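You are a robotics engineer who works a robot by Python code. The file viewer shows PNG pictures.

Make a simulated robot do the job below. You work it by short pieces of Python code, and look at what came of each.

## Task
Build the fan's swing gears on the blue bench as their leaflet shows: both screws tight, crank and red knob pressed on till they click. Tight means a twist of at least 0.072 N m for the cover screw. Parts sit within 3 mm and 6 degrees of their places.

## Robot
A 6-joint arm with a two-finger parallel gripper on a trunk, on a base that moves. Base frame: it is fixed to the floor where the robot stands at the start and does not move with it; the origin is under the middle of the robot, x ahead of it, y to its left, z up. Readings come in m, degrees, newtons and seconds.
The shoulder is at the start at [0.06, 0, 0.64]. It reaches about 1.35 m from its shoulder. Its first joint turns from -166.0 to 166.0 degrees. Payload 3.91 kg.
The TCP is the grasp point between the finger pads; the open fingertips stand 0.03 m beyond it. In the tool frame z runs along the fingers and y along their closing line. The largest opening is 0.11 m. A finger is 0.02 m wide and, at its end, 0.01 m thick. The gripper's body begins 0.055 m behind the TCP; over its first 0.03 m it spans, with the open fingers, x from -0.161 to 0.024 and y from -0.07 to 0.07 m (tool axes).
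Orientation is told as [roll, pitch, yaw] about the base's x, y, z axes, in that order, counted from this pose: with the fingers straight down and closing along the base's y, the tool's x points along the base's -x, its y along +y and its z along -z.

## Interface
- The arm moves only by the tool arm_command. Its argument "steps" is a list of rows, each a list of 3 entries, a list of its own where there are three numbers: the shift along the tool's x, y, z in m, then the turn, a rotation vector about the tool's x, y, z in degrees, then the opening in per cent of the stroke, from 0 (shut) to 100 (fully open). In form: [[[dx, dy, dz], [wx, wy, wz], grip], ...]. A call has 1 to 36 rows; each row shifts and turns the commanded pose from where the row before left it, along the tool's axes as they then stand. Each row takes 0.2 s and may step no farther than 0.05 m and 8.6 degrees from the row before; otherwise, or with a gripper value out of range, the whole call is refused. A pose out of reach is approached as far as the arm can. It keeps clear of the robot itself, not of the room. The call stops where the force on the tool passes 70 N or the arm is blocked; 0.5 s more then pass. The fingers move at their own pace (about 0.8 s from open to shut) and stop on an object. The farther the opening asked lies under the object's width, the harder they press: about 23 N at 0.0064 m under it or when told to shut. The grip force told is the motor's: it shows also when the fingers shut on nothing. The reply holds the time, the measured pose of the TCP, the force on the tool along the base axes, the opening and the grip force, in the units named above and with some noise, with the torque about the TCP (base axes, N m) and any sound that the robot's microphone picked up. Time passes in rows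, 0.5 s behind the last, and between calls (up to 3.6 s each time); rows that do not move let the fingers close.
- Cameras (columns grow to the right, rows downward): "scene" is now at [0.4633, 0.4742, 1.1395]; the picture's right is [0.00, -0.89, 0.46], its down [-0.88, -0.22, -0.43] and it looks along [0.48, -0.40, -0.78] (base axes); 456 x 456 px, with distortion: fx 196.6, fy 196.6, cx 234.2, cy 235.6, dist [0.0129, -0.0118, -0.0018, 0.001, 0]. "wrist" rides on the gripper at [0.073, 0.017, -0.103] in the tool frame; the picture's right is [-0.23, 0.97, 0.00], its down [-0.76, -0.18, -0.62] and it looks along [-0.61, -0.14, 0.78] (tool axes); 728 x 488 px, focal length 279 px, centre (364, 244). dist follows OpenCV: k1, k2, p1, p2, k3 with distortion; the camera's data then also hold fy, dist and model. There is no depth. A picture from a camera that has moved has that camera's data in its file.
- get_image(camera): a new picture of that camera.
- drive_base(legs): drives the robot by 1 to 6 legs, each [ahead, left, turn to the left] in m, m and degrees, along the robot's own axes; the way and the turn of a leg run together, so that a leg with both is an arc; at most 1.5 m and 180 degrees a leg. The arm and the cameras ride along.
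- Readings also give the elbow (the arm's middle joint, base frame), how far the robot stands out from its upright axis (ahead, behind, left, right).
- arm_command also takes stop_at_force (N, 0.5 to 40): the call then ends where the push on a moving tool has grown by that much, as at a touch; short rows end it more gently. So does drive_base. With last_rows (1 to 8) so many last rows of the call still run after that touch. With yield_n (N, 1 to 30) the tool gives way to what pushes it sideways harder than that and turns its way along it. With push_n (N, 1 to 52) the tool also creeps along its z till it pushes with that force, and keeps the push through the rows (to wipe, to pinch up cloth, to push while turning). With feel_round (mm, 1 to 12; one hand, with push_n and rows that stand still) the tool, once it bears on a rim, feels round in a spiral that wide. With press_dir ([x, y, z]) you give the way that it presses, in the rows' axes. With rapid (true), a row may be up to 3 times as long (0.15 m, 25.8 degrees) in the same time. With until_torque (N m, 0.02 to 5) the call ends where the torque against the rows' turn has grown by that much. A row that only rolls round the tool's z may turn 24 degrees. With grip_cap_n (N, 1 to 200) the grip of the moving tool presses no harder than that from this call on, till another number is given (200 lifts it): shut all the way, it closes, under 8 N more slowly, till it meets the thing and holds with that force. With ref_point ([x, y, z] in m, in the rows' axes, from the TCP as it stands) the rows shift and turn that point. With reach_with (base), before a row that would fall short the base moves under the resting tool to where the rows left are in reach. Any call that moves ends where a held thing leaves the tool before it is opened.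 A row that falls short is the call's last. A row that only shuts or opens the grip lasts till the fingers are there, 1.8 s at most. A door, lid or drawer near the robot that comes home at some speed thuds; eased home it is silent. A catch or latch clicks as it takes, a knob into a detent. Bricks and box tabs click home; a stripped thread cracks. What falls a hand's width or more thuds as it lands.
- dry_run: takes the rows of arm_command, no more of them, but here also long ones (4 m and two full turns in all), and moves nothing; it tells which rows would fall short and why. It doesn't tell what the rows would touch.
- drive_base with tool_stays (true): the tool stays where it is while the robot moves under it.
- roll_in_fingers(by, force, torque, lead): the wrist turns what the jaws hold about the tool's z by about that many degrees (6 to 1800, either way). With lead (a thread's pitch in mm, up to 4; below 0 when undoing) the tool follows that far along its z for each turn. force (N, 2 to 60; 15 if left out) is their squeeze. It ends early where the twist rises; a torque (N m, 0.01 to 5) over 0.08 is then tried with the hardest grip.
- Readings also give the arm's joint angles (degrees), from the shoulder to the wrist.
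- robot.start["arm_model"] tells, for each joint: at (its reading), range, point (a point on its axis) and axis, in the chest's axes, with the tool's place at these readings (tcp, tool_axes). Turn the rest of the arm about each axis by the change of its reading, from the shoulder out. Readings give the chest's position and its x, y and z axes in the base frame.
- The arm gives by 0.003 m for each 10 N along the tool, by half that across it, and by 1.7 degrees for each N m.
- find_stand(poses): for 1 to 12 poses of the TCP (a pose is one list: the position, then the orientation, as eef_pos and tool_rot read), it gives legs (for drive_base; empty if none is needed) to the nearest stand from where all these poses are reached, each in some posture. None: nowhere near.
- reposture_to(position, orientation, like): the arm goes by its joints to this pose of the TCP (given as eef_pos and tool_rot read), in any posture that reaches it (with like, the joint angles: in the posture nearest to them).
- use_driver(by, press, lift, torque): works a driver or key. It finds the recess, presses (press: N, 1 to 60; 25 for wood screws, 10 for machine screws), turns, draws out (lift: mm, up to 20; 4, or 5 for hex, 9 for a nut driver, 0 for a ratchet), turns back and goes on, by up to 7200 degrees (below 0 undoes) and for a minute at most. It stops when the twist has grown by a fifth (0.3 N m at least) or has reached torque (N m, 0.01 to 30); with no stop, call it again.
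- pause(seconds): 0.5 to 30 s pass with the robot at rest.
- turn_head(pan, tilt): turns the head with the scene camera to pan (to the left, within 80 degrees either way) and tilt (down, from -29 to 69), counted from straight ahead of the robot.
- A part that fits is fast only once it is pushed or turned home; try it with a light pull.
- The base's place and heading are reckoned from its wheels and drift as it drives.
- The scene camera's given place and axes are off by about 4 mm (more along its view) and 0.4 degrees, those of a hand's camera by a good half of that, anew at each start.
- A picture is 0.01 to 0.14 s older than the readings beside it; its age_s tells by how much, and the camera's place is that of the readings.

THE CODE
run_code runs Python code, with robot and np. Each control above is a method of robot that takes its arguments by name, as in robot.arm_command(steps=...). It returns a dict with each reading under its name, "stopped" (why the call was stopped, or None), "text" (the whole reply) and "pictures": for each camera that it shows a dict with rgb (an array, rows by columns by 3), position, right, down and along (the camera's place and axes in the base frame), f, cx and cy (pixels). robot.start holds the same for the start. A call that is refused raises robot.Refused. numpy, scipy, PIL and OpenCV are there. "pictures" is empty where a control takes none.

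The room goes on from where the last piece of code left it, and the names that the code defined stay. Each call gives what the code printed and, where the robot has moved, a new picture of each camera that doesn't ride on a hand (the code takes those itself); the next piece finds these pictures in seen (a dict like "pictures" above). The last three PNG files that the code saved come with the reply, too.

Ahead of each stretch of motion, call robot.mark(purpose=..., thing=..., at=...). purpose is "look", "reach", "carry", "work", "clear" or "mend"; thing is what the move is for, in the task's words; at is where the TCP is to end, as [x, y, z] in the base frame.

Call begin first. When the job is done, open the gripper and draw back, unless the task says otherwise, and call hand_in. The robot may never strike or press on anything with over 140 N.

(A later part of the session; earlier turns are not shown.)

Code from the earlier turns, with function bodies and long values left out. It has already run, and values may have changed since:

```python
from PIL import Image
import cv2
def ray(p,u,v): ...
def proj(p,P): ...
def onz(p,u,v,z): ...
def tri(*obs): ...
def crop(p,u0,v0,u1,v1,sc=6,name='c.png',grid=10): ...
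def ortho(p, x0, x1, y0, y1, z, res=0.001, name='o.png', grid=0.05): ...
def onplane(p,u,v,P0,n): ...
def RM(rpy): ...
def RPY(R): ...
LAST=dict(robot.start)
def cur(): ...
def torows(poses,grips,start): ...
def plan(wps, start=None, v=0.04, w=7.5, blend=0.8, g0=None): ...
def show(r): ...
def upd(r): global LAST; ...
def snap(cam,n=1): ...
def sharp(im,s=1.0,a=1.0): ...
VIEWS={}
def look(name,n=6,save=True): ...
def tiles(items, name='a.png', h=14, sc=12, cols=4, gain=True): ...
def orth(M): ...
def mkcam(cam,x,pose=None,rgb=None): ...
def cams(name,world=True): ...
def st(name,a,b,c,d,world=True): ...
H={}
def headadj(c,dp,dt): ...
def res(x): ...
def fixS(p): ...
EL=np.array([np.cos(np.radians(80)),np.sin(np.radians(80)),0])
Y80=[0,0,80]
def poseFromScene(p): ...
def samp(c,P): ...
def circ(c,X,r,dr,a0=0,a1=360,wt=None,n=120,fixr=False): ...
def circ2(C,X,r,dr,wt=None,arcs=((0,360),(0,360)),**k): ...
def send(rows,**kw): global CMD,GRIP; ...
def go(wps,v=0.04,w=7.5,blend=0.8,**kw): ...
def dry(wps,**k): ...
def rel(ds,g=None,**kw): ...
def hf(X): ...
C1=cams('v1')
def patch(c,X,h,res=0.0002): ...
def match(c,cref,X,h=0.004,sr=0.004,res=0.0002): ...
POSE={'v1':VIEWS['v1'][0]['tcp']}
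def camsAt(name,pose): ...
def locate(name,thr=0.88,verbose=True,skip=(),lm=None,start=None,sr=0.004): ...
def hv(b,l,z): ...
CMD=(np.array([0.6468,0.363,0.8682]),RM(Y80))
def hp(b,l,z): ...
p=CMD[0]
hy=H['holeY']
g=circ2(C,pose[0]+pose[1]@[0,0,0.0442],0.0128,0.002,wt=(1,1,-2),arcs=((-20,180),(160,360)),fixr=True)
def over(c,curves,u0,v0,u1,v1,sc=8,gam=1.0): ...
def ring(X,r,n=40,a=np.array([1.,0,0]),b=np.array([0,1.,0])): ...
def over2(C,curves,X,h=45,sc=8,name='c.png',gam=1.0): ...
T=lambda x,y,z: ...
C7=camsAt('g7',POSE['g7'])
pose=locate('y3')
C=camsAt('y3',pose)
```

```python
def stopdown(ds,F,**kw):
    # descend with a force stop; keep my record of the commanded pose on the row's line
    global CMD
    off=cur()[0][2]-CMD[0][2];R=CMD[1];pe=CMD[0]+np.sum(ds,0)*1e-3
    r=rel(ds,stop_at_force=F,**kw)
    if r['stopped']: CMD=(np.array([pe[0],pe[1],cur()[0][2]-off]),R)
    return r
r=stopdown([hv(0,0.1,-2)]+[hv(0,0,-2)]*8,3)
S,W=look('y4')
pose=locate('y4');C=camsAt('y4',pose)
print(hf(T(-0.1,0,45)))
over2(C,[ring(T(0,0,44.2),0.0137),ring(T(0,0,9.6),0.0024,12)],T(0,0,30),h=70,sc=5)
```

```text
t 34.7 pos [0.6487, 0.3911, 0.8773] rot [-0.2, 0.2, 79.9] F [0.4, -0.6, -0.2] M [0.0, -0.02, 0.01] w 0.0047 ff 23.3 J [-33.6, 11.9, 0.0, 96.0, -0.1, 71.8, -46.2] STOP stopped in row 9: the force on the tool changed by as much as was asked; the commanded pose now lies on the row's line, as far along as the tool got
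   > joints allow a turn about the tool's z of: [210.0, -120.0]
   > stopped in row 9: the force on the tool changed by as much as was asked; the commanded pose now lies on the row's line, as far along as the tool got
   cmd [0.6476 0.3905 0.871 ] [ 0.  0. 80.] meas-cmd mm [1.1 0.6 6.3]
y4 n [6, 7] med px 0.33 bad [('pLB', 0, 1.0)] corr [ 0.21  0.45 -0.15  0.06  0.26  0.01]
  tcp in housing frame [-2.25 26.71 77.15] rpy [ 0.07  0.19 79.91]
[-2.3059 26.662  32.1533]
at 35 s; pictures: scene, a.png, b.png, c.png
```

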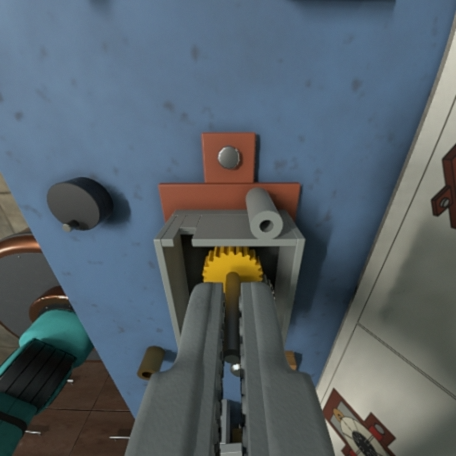

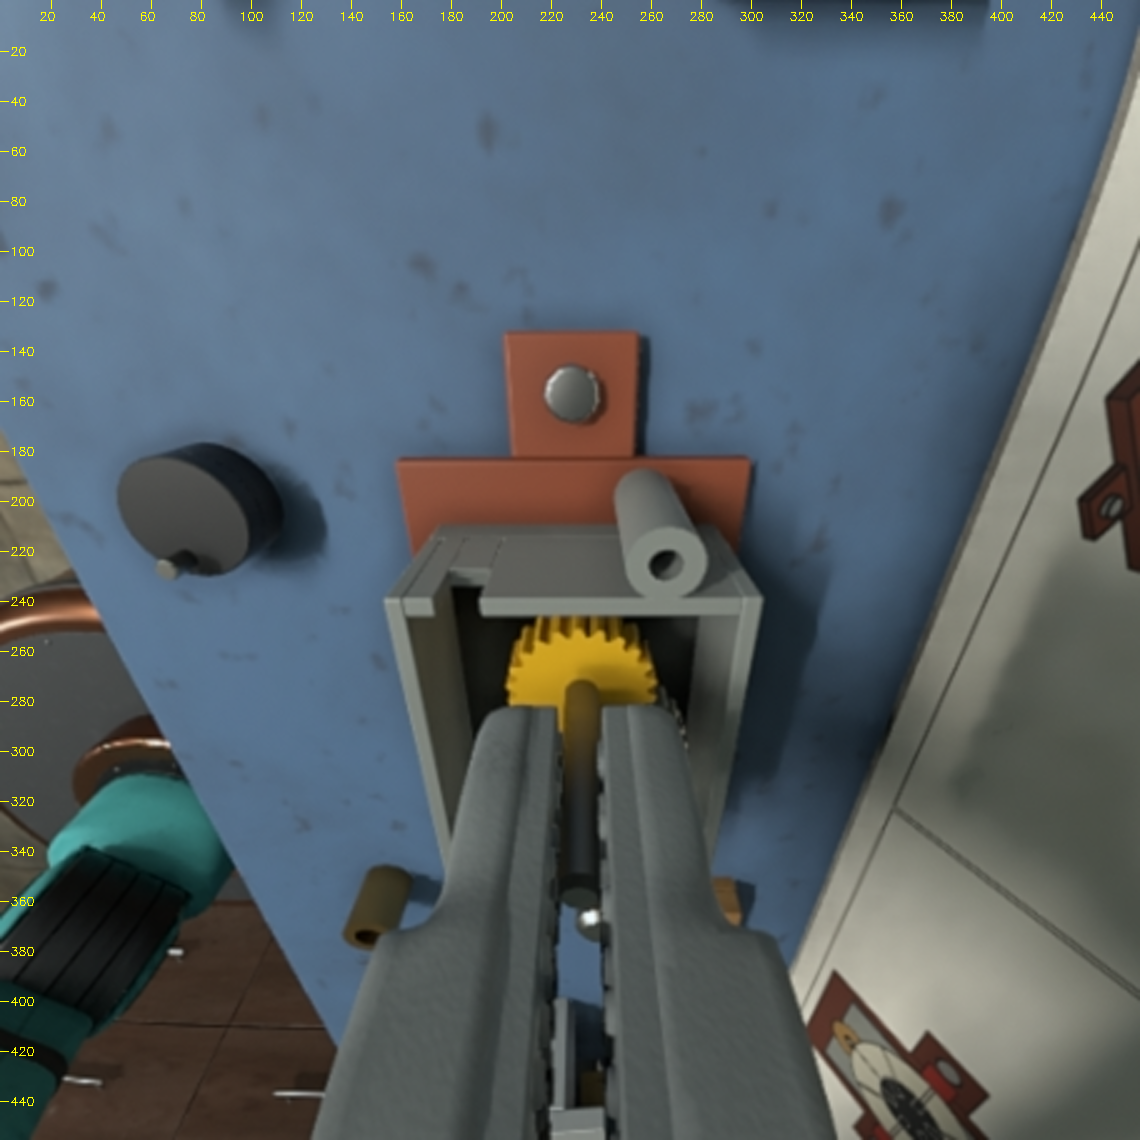

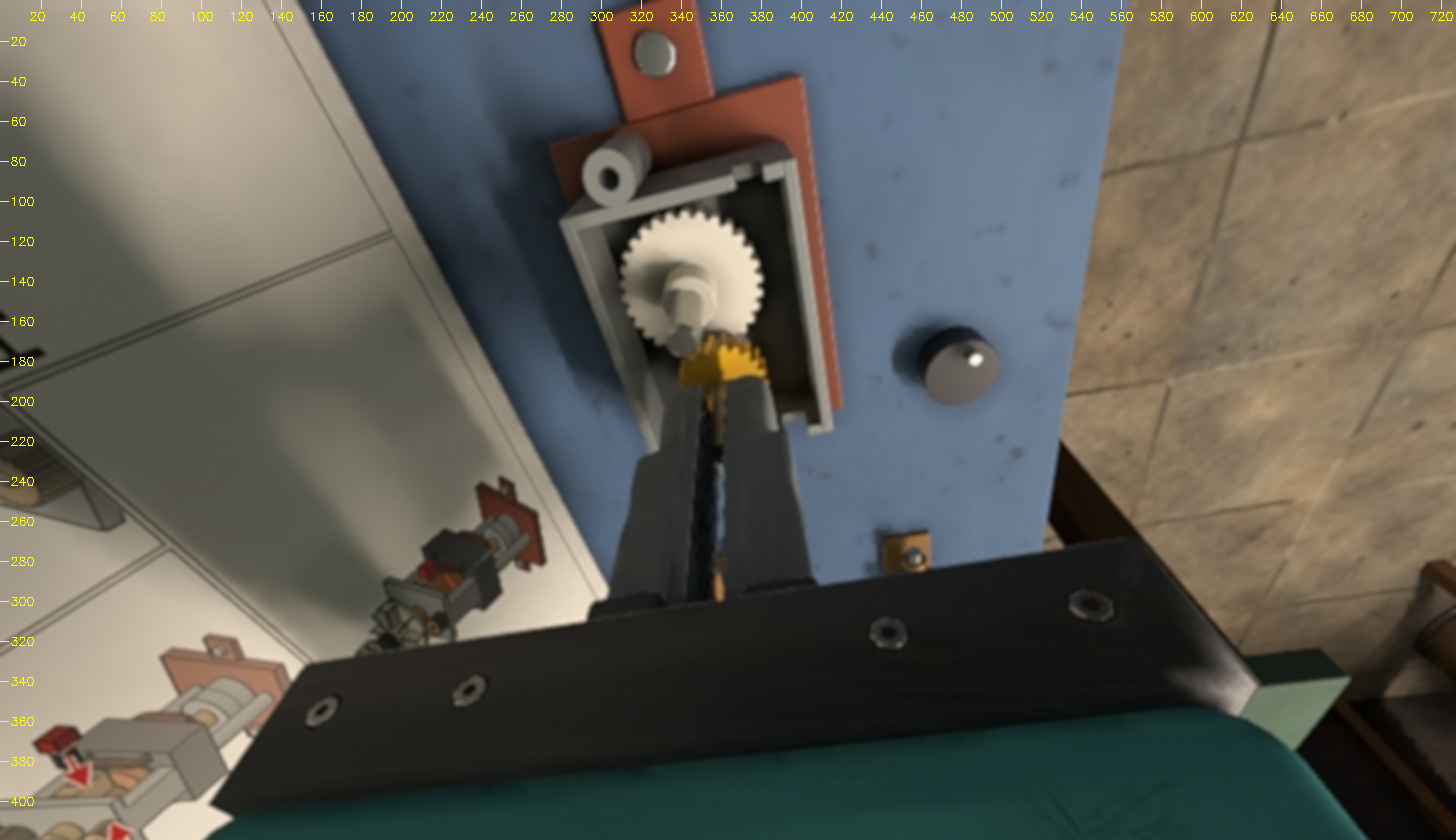

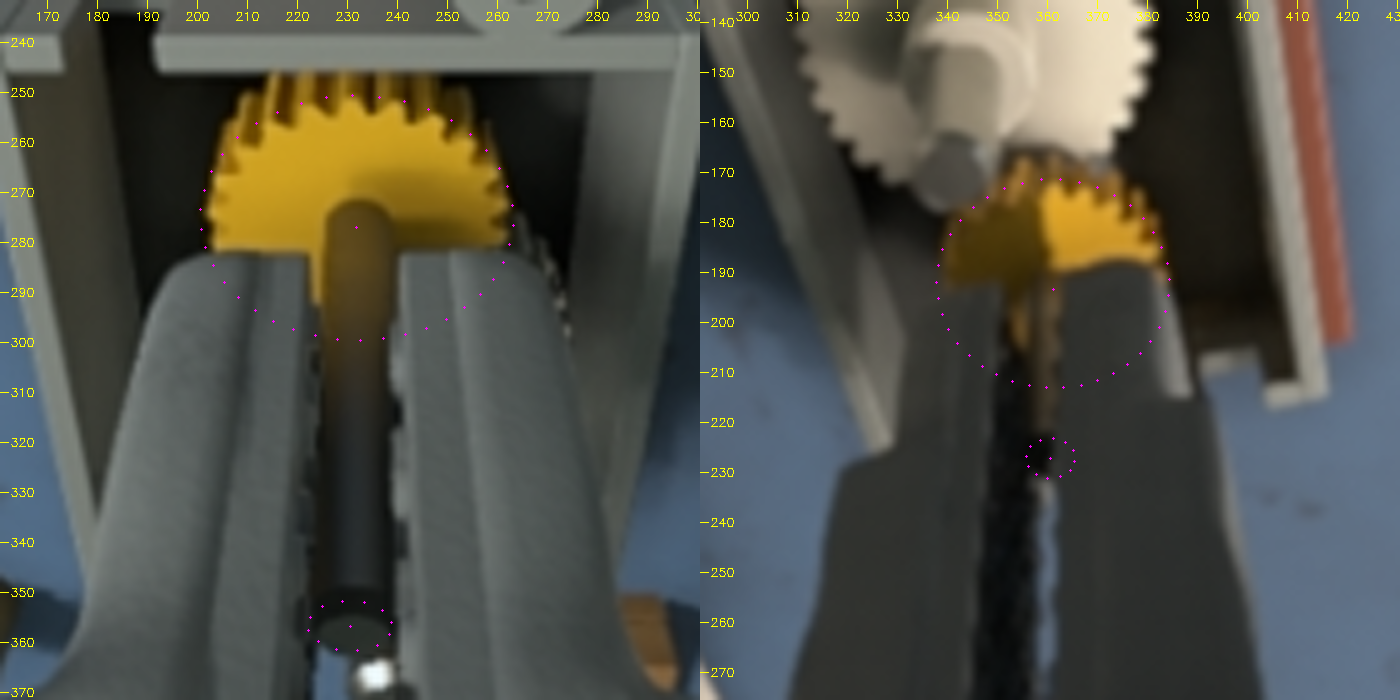

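```python
Cy=cams('y1');Cg=cams('g2');Cg4=cams('g4')
a=crop(Cy[1],470,80,540,260,7,None);b=crop(Cg[1],475,30,555,210,7,None)
Image.fromarray(np.hstack([a,b])).save('a.png')
crop(Cg[0],0,185,135,365,7,'b.png')
crop(Cg4[0],35,175,145,335,8,'c.png')
C4=camsAt('y4',POSE['y4'])
print('slot bottom',hf(onplane(C4[0],190,226.5,H['slotL1'],EL)),hf(onplane(C1[0],207.5,181.5,H['slotL1'],EL)),hf(onplane(C1[0],214,278.3,H['slotR1'],EL)))
print(hf(onz(C4[0],172.5,238.5,0.8352)),hf(onz(C4[0],191.5,238.5,0.8352)),hf(onz(C4[0],192,245.5,0.8352)))
```

```text
slot bottom [-20.0356  47.4174  25.1802] [-21.1775  47.4174  25.4147] [-21.1687 -27.0931  24.6817]
[-24.7296  47.1597  35.2   ] [-17.4914  47.1629  35.2   ] [-17.6222  44.0539  35.2   ]
at 35 s; pictures: a.png, b.png, c.png
```

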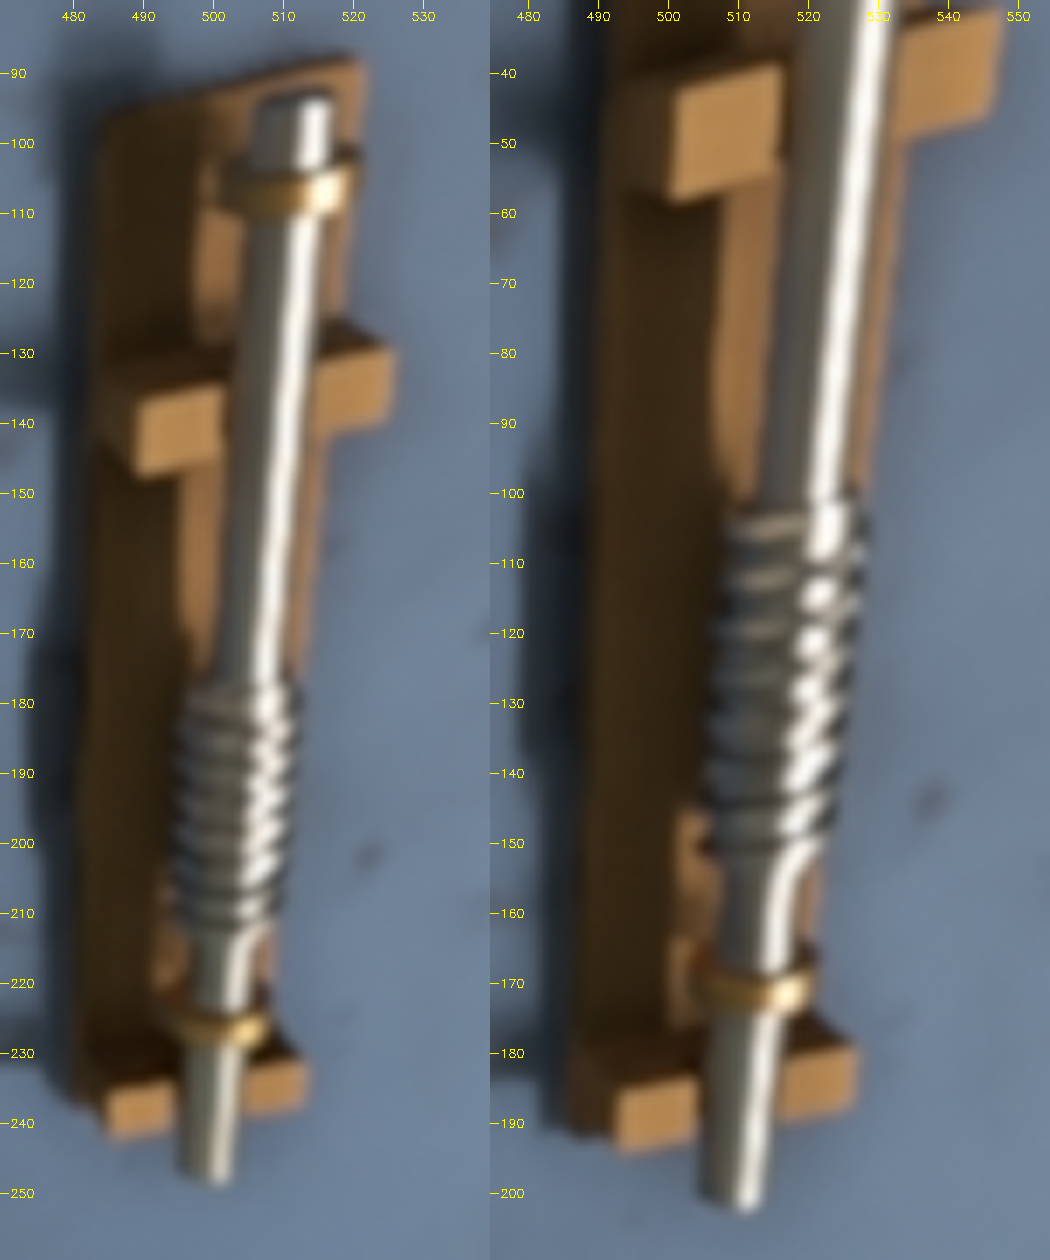

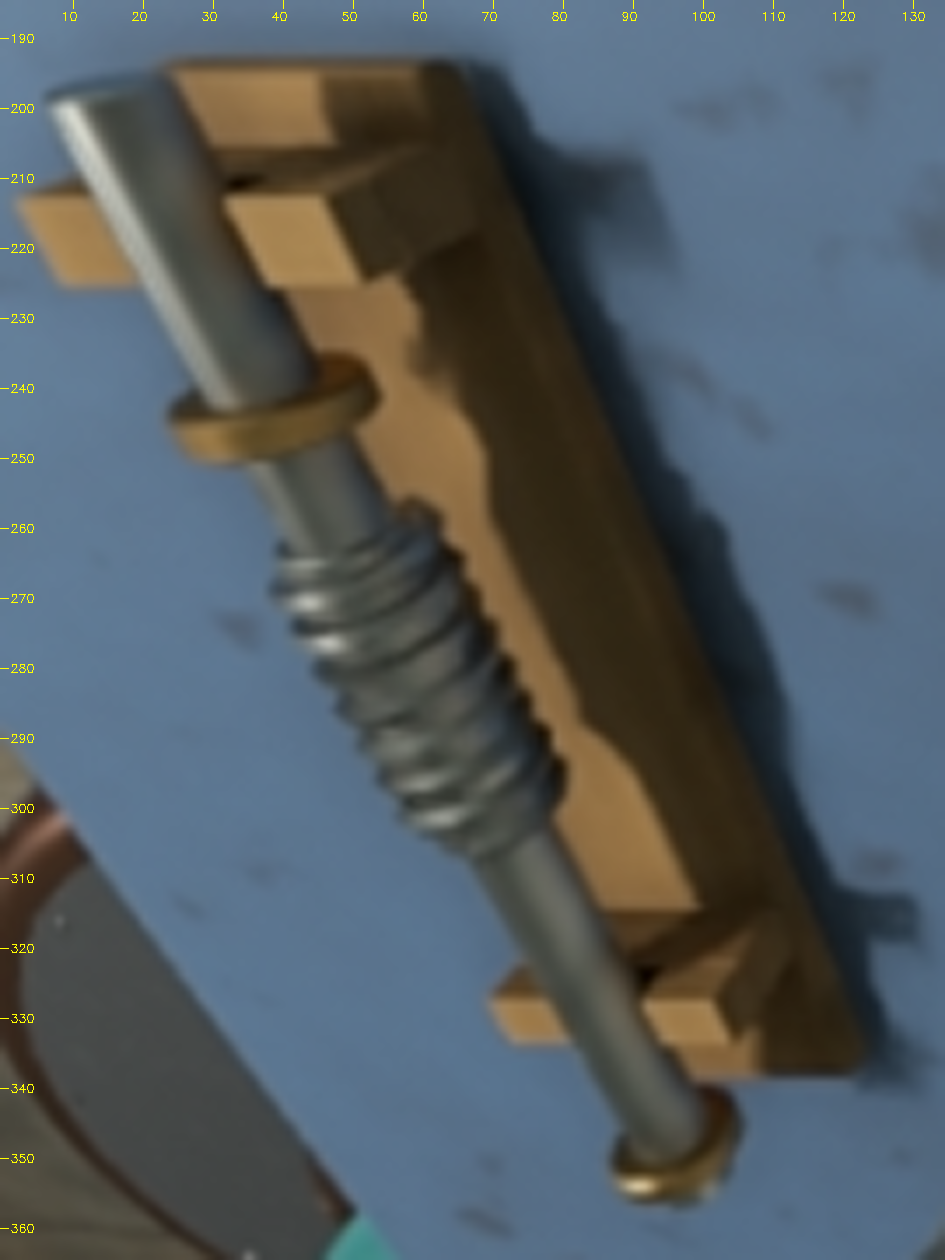

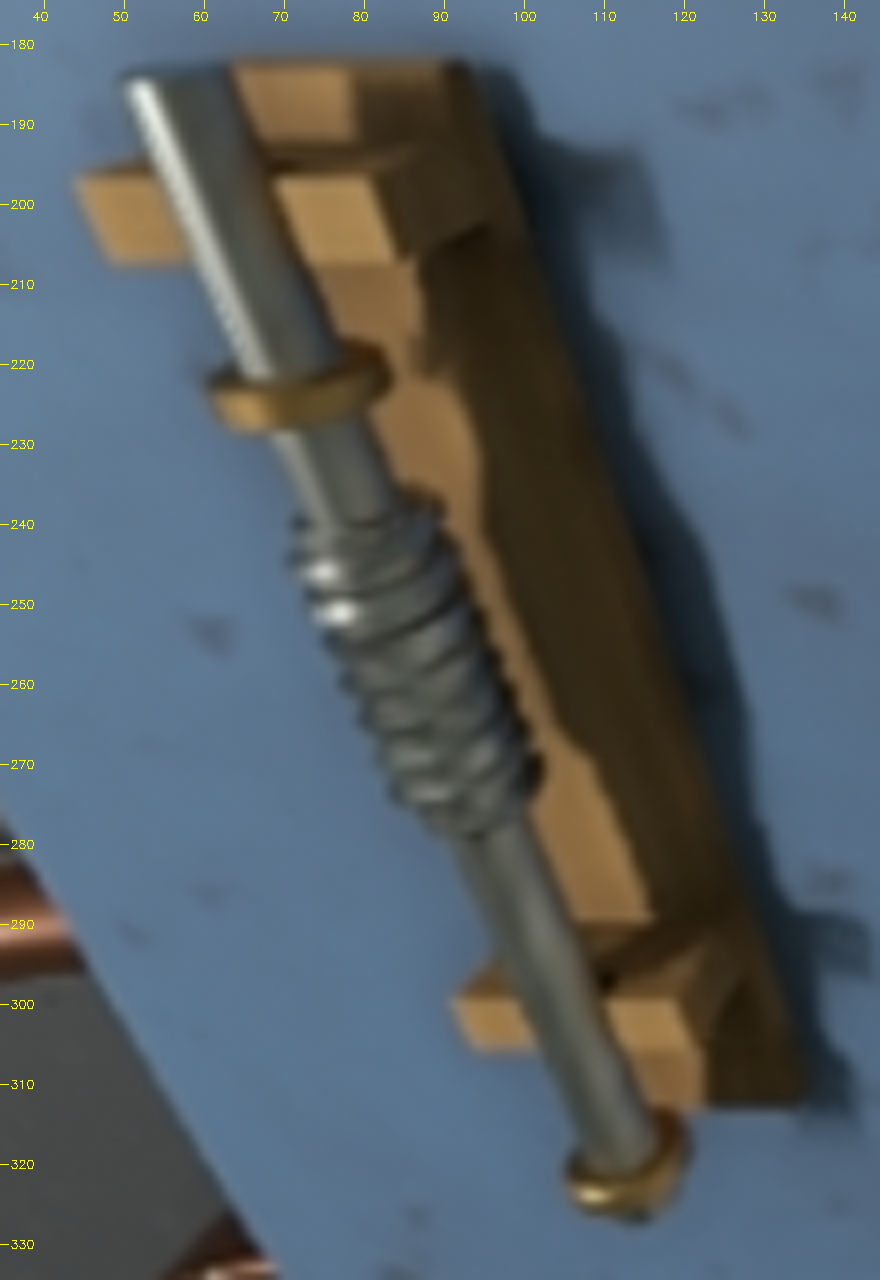

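```python
for n,q in dict(forkL_b_out=(46.5,212.5,492.5,194.3),forkL_b_in=(52,225.5,492.7,185.5),forkL_f_out=(1.5,212.5,526.7,188),forkL_f_in=(8.5,225.5,527.3,179),forkR_b_l=(101.5,327,500.3,58.6),forkR_b_r=(104.5,333.5,501.3,42.7),collarL=(38.7,243,512,170.5),tipL=(14.5,197,508,201.5)).items():
    X,e=st('g2',*q);print(n,hf(X).round(1),e)
for n,q in dict(collarR=(78,286.5,510.5,105.5),forkR=(83,258,489,148),collarL=(3,131,499.8,225.3)).items():
    X,e=st('y1',*q);print('y1',n,hf(X).round(1),e)
for n,(u,v) in dict(tipR=(511.5,94.5),collarR=(510.5,105.5),wormR=(504,177),wormL=(501,213),collarL=(499.8,225.3),tipL=(498.5,247.5)).items(): print(n,hf(onz(Cy[1],u,v,0.8145)).round(1))
```

```text
forkL_b_out [-49.4 229.3  12.2] [0.05, 0.05]
forkL_b_in [-49.4 223.1  12.2] [0.26, 0.26]
forkL_f_out [-69.8 229.4  12.4] [0.12, 0.12]
forkL_f_in [-69.5 223.2  12.5] [0.09, 0.09]
forkR_b_l [-49.4 155.1  12.3] [0.06, 0.06]
forkR_b_r [-49.5 148.8  12.1] [0.12, 0.12]
collarL [-59.3 214.6  13.2] [0.2, 0.2]
tipL [-59.  236.4  13.1] [0.06, 0.06]
y1 collarR [-58.7 133.8  13.3] [0.28, 0.28]
y1 forkR [-47.7 154.7  14.5] [0.04, 0.04]
y1 collarL [-57.6 214.2  14.9] [0.21, 0.21]
tipR [-58.  127.8  14.5]
collarR [-58.  133.3  14.5]
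wormR [-57.7 176.   14.5]
wormL [-57.7 203.6  14.5]
collarL [-57.6 214.3  14.5]
tipL [-58.  235.5  14.5]
at 35 s; pictures: none, as the robot has not moved
```

```python
robot.mark(purpose='clear',thing='yellow gear',at=[0.648,0.391,0.907])
p=CMD[0]
send([[[0,0,0],[0,0,0],20]]+plan([([p[0],p[1],0.907],Y80,20)],CMD,0.016)[0])
S,W=look('y5',save=False);pose=locate('y5');C=camsAt('y5',pose)
g=circ2(C,hp(-2,26.3,32),0.0128,0.002,wt=(1,1,-2));print(g,hf(g[0]))
over2(C,[ring(hp(-2,26.3,66.7),0.0024,12),ring(hp(0.5,0.2,57),0.0032,12),ring(hp(-2,26.3,32.2),0.0135)],hp(-1,15,50),h=60,sc=6)
tgt=hp(-59,240,56)
robot.mark(purpose='reach',thing='worm shaft',at=[float(x) for x in hp(-59,240,38)])
go([(hp(-45,190,100),Y80,20),(hp(-59,240,80),Y80,20),(tgt,Y80,20)],v=0.03)
S,W=look('w1')
```

```text
t 36.2 pos [0.6494, 0.3914, 0.9057] rot [-0.1, 0.2, 79.9] F [-1.2, 0.0, 0.7] M [0.01, 0.0, -0.03] w 0.0218 ff 0.1 J [-33.7, 11.4, 0.0, 93.7, -0.1, 74.7, -46.2] STOP None
   > joints allow a turn about the tool's z of: [210.0, -120.0]
   cmd [0.6476 0.3905 0.907 ] [ 0.  0. 80.] meas-cmd mm [ 1.8  0.9 -1.3]
y5 n [7, 8] med px 0.14 bad [] corr [-1.16  0.11 -0.62  0.02  0.12 -0.03]
  tcp in housing frame [ -2.9   26.55 105.08] rpy [ 0.02  0.2  79.87]
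(array([0.6487, 0.392 , 0.8311]), [0.15, 0.15], [np.float64(13.17), np.float64(13.36)], [109, 113]) [-2.5047 27.1548 31.113 ]
t 38.6 pos [0.6311, 0.613, 0.8539] rot [-0.1, 0.2, 79.9] F [-0.2, 0.7, 0.7] M [-0.05, 0.02, 0.0] w 0.0218 ff 0.2 J [-47.1, 25.0, 0.0, 79.7, -0.1, 75.1, -32.8] STOP None
   > joints allow a turn about the tool's z of: [200.0, -140.0]
   cmd [0.6301 0.6115 0.856 ] [ 0.  0. 80.] meas-cmd mm [ 1.   1.5 -2.1]
at 39 s; pictures: scene, c.png, a.png, b.png
```

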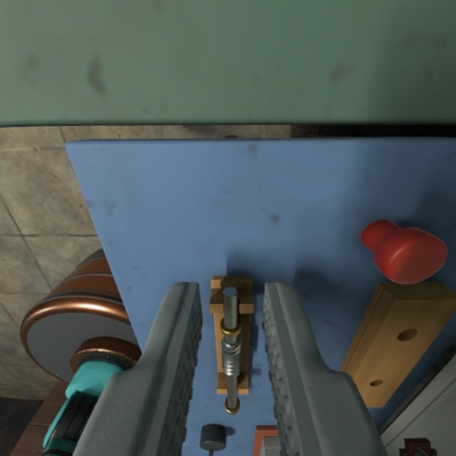

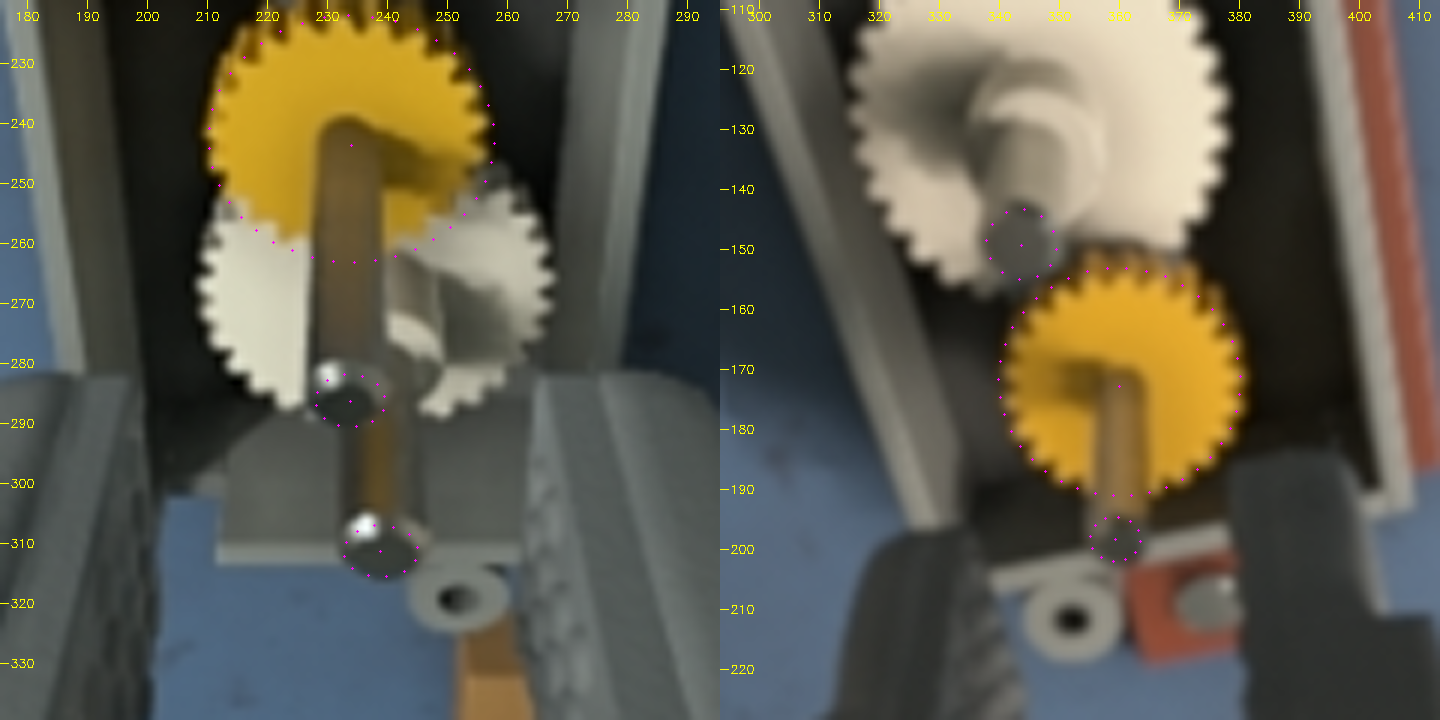

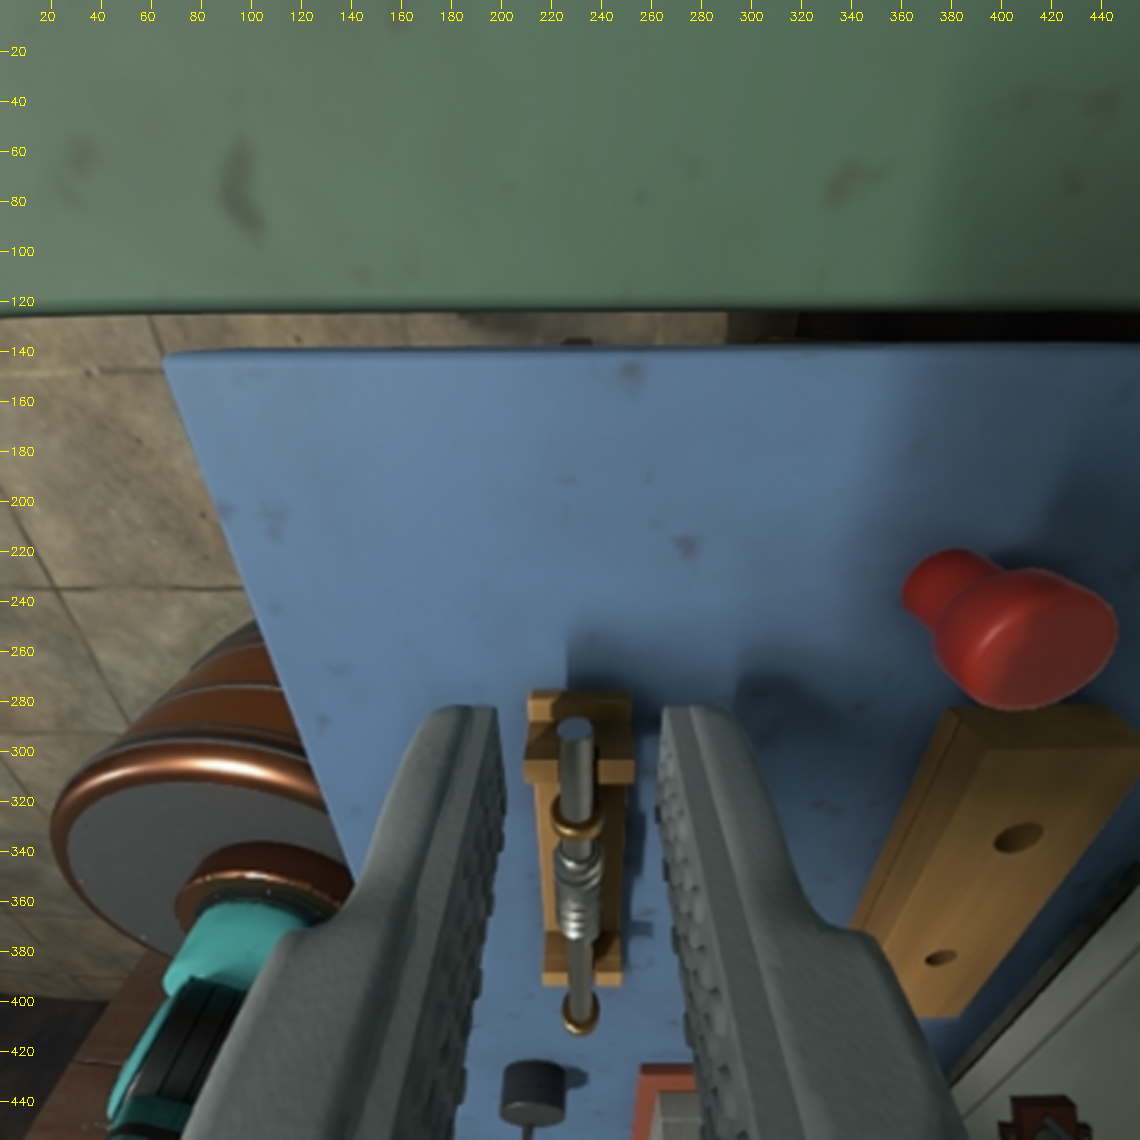

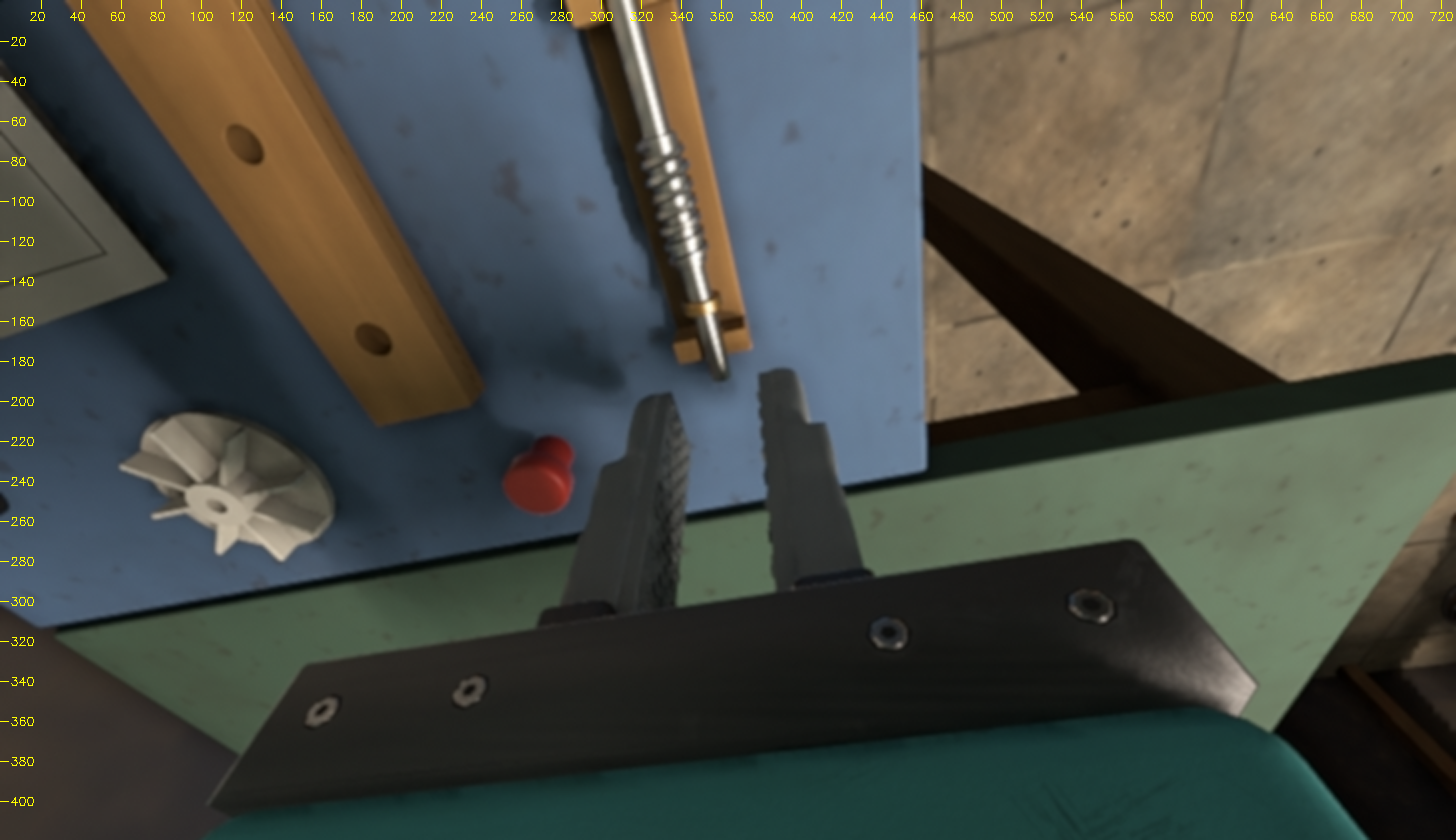

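```python
a=crop(S,200,268,265,345,11,None);b=crop(W,325,130,390,207,11,None)
Image.fromarray(np.hstack([a,b])).save('a.png')
```

```text
at 39 s; pictures: a.png
```

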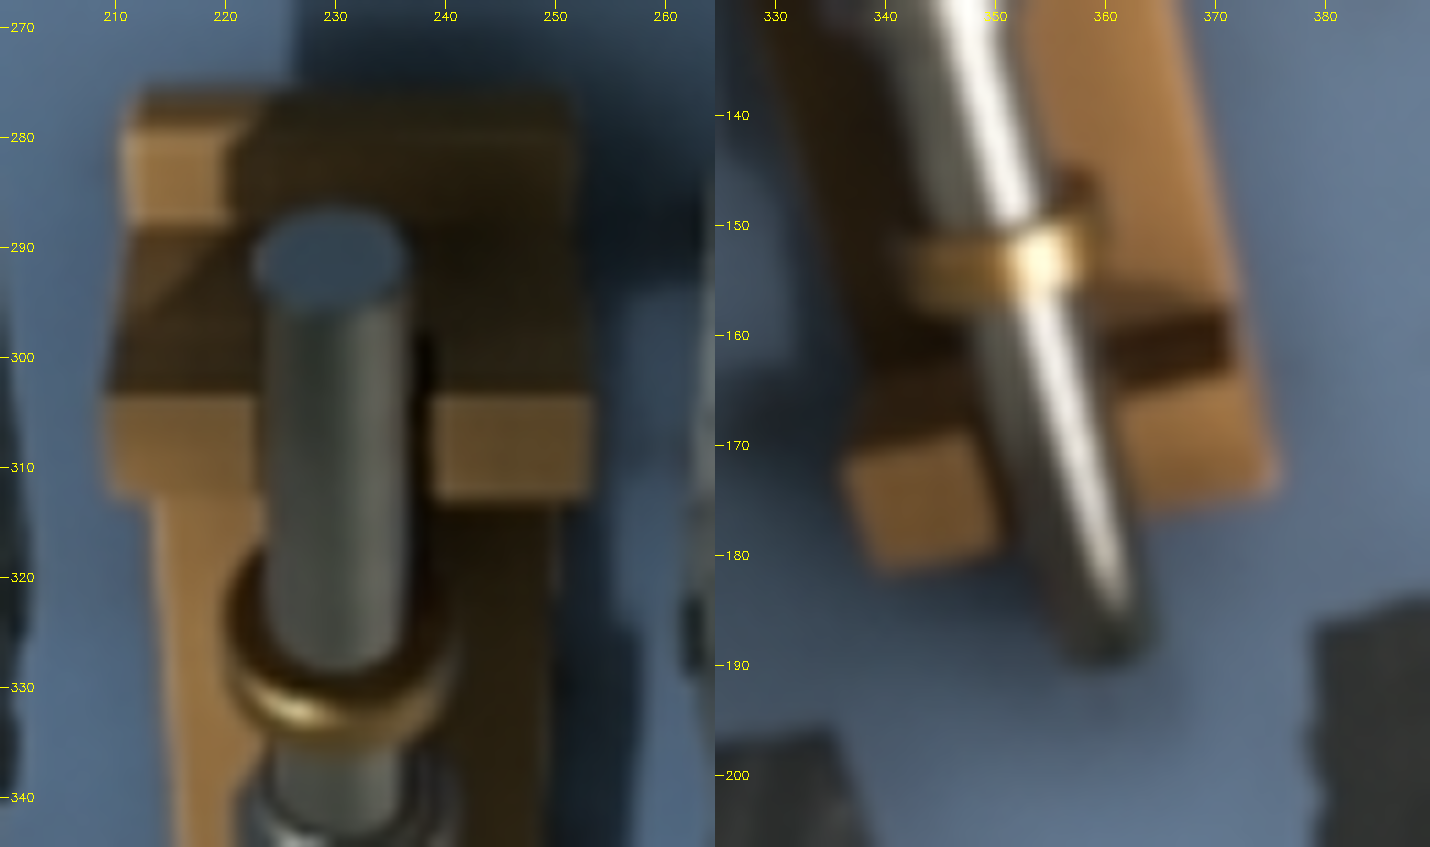

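```python
for n,q in dict(f_out=(209,303.4,376,174.2),f_in=(209.3,313,372.7,163),b_out=(253.6,303.4,339,182.2),b_in=(253,313,335.7,171.3),tip=(229.7,291.3,359.3,186.3),collar=(230.6,326,350.3,152.5)).items():
    X,e=st('w1',*q,False);print(n,(X*1e3).round(1),e)
Ct=cams('w1',False)
print(onplane(Ct[0],231.7,404.5,np.array([0.1075,0,0]),np.array([1.,0,0]))*1e3)
print(onz(Ct[0],229.7,291.3,0.0415)*1e3)
```

```text
f_out [11.7 10.7 40.1] [0.44, 0.44]
f_in [18.2 10.7 40.4] [0.08, 0.08]
b_out [11.7 -9.8 40.1] [0.07, 0.07]
b_in [18.2 -9.8 40.4] [0.05, 0.05]
tip [ 6.   0.7 41.6] [0.3, 0.3]
collar [26.6  0.7 39.8] [0.05, 0.05]
[107.5      0.7821  40.5067]
[ 5.8295  0.9644 41.5   ]
at 39 s; pictures: none, as the robot has not moved
```

```python
r=stopdown([hv(-0.7,-1.2,-5),hv(0,0,-4),hv(0,0,-3),hv(0,0,-3)],3)
S,W=look('w2',save=False)
a=crop(S,190,275,275,375,8,None);b=crop(W,320,130,405,230,8,None)
Image.fromarray((255*(np.hstack([a,b])/255.)**0.7).astype('u1')).save('a.png')
```

```text
t 39.9 pos [0.6293, 0.6116, 0.839] rot [-0.1, 0.2, 79.9] F [0.1, 0.1, -0.1] M [0.01, 0.03, -0.01] w 0.0218 ff 0.2 J [-47.1, 25.0, 0.0, 81.2, -0.1, 73.5, -32.8] STOP None
   > joints allow a turn about the tool's z of: [200.0, -140.0]
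   cmd [0.6292 0.6104 0.841 ] [ 0.  0. 80.] meas-cmd mm [ 0.1  1.2 -2. ]
at 40 s; pictures: scene, a.png
```

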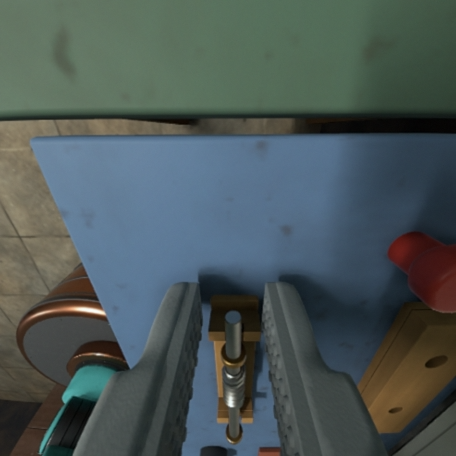

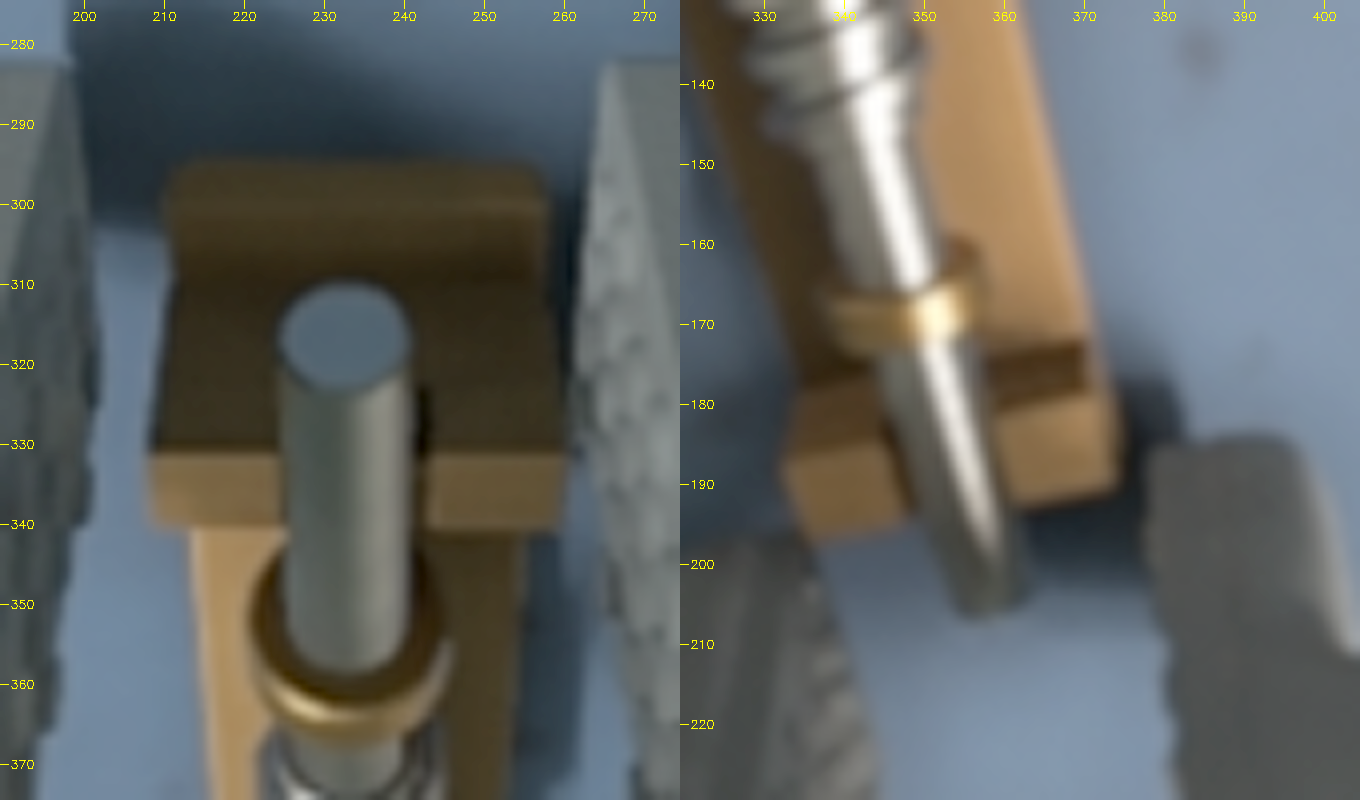

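```python
for n,q in dict(f_out=(207.5,331.1,375,190.5),f_in=(209,340.7,373.3,178),b_out=(260.8,331.1,335.3,197.8),b_in=(259.5,340.7,331.8,186.5),tip=(232.6,316.5,357.8,202),collar=(233.2,355,347.4,166)).items():
    X,e=st('w2',*q,False);print(n,(X*1e3).round(1),e)
Ct=cams('w2',False)
print(onz(Ct[0],232.6,316.5,0.0255)*1e3)
```

```text
f_out [10.   9.4 25.1] [0.37, 0.37]
f_in [16.7  9.6 25.7] [0.68, 0.68]
b_out [ 10.4 -11.1  25.3] [0.03, 0.03]
b_in [ 16.8 -11.1  25.8] [0.04, 0.04]
tip [ 4.4 -0.5 27. ] [0.1, 0.1]
collar [25.7 -0.5 25.4] [0.04, 0.04]
[ 2.6154 -0.4515 25.5   ]
at 40 s; pictures: none, as the robot has not moved
```

```python
send([[[-0.0001,-0.0004,0],[0,0,0],20],[[0,0,0],[0,0,0],0]])
S,W=look('w3',save=False)
if LAST['width']<0.007 and LAST['width']>0.003:
    robot.mark(purpose='carry',thing='worm shaft',at=[float(x) for x in hp(-21,76,53.5)])
    rel([hv(0,0,2),hv(0,0,3),hv(0,0,4)])
    S,W=look('w4')
    Image.fromarray(np.hstack([crop(VIEWS[k][1],280,0,400,220,4,None,20) for k in('w2','w3','w4')])).save('c.png')
```

```text
t 40.5 pos [0.6295, 0.6109, 0.8388] rot [0.1, 0.2, 79.9] F [0.9, -0.1, 0.9] M [0.0, -0.02, -0.02] w 0.005 ff 23.1 J [-47.1, 25.1, 0.0, 81.3, -0.2, 73.5, -32.8] STOP None
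   > joints allow a turn about the tool's z of: [200.0, -140.0]
   cmd [0.6296 0.6104 0.841 ] [ 0.  0. 80.] meas-cmd mm [-0.1  0.5 -2.2]
t 41.5 pos [0.6309, 0.6107, 0.8472] rot [0.1, 0.2, 79.9] F [0.3, -0.2, 0.3] M [0.04, 0.04, 0.0] w 0.005 ff 23.3 J [-47.0, 24.9, 0.0, 80.6, -0.1, 74.4, -32.8] STOP None
   > joints allow a turn about the tool's z of: [200.0, -140.0]
   cmd [0.6296 0.6104 0.85  ] [ 0.  0. 80.] meas-cmd mm [ 1.3  0.3 -2.8]
at 41 s; pictures: scene, a.png, b.png, c.png
```

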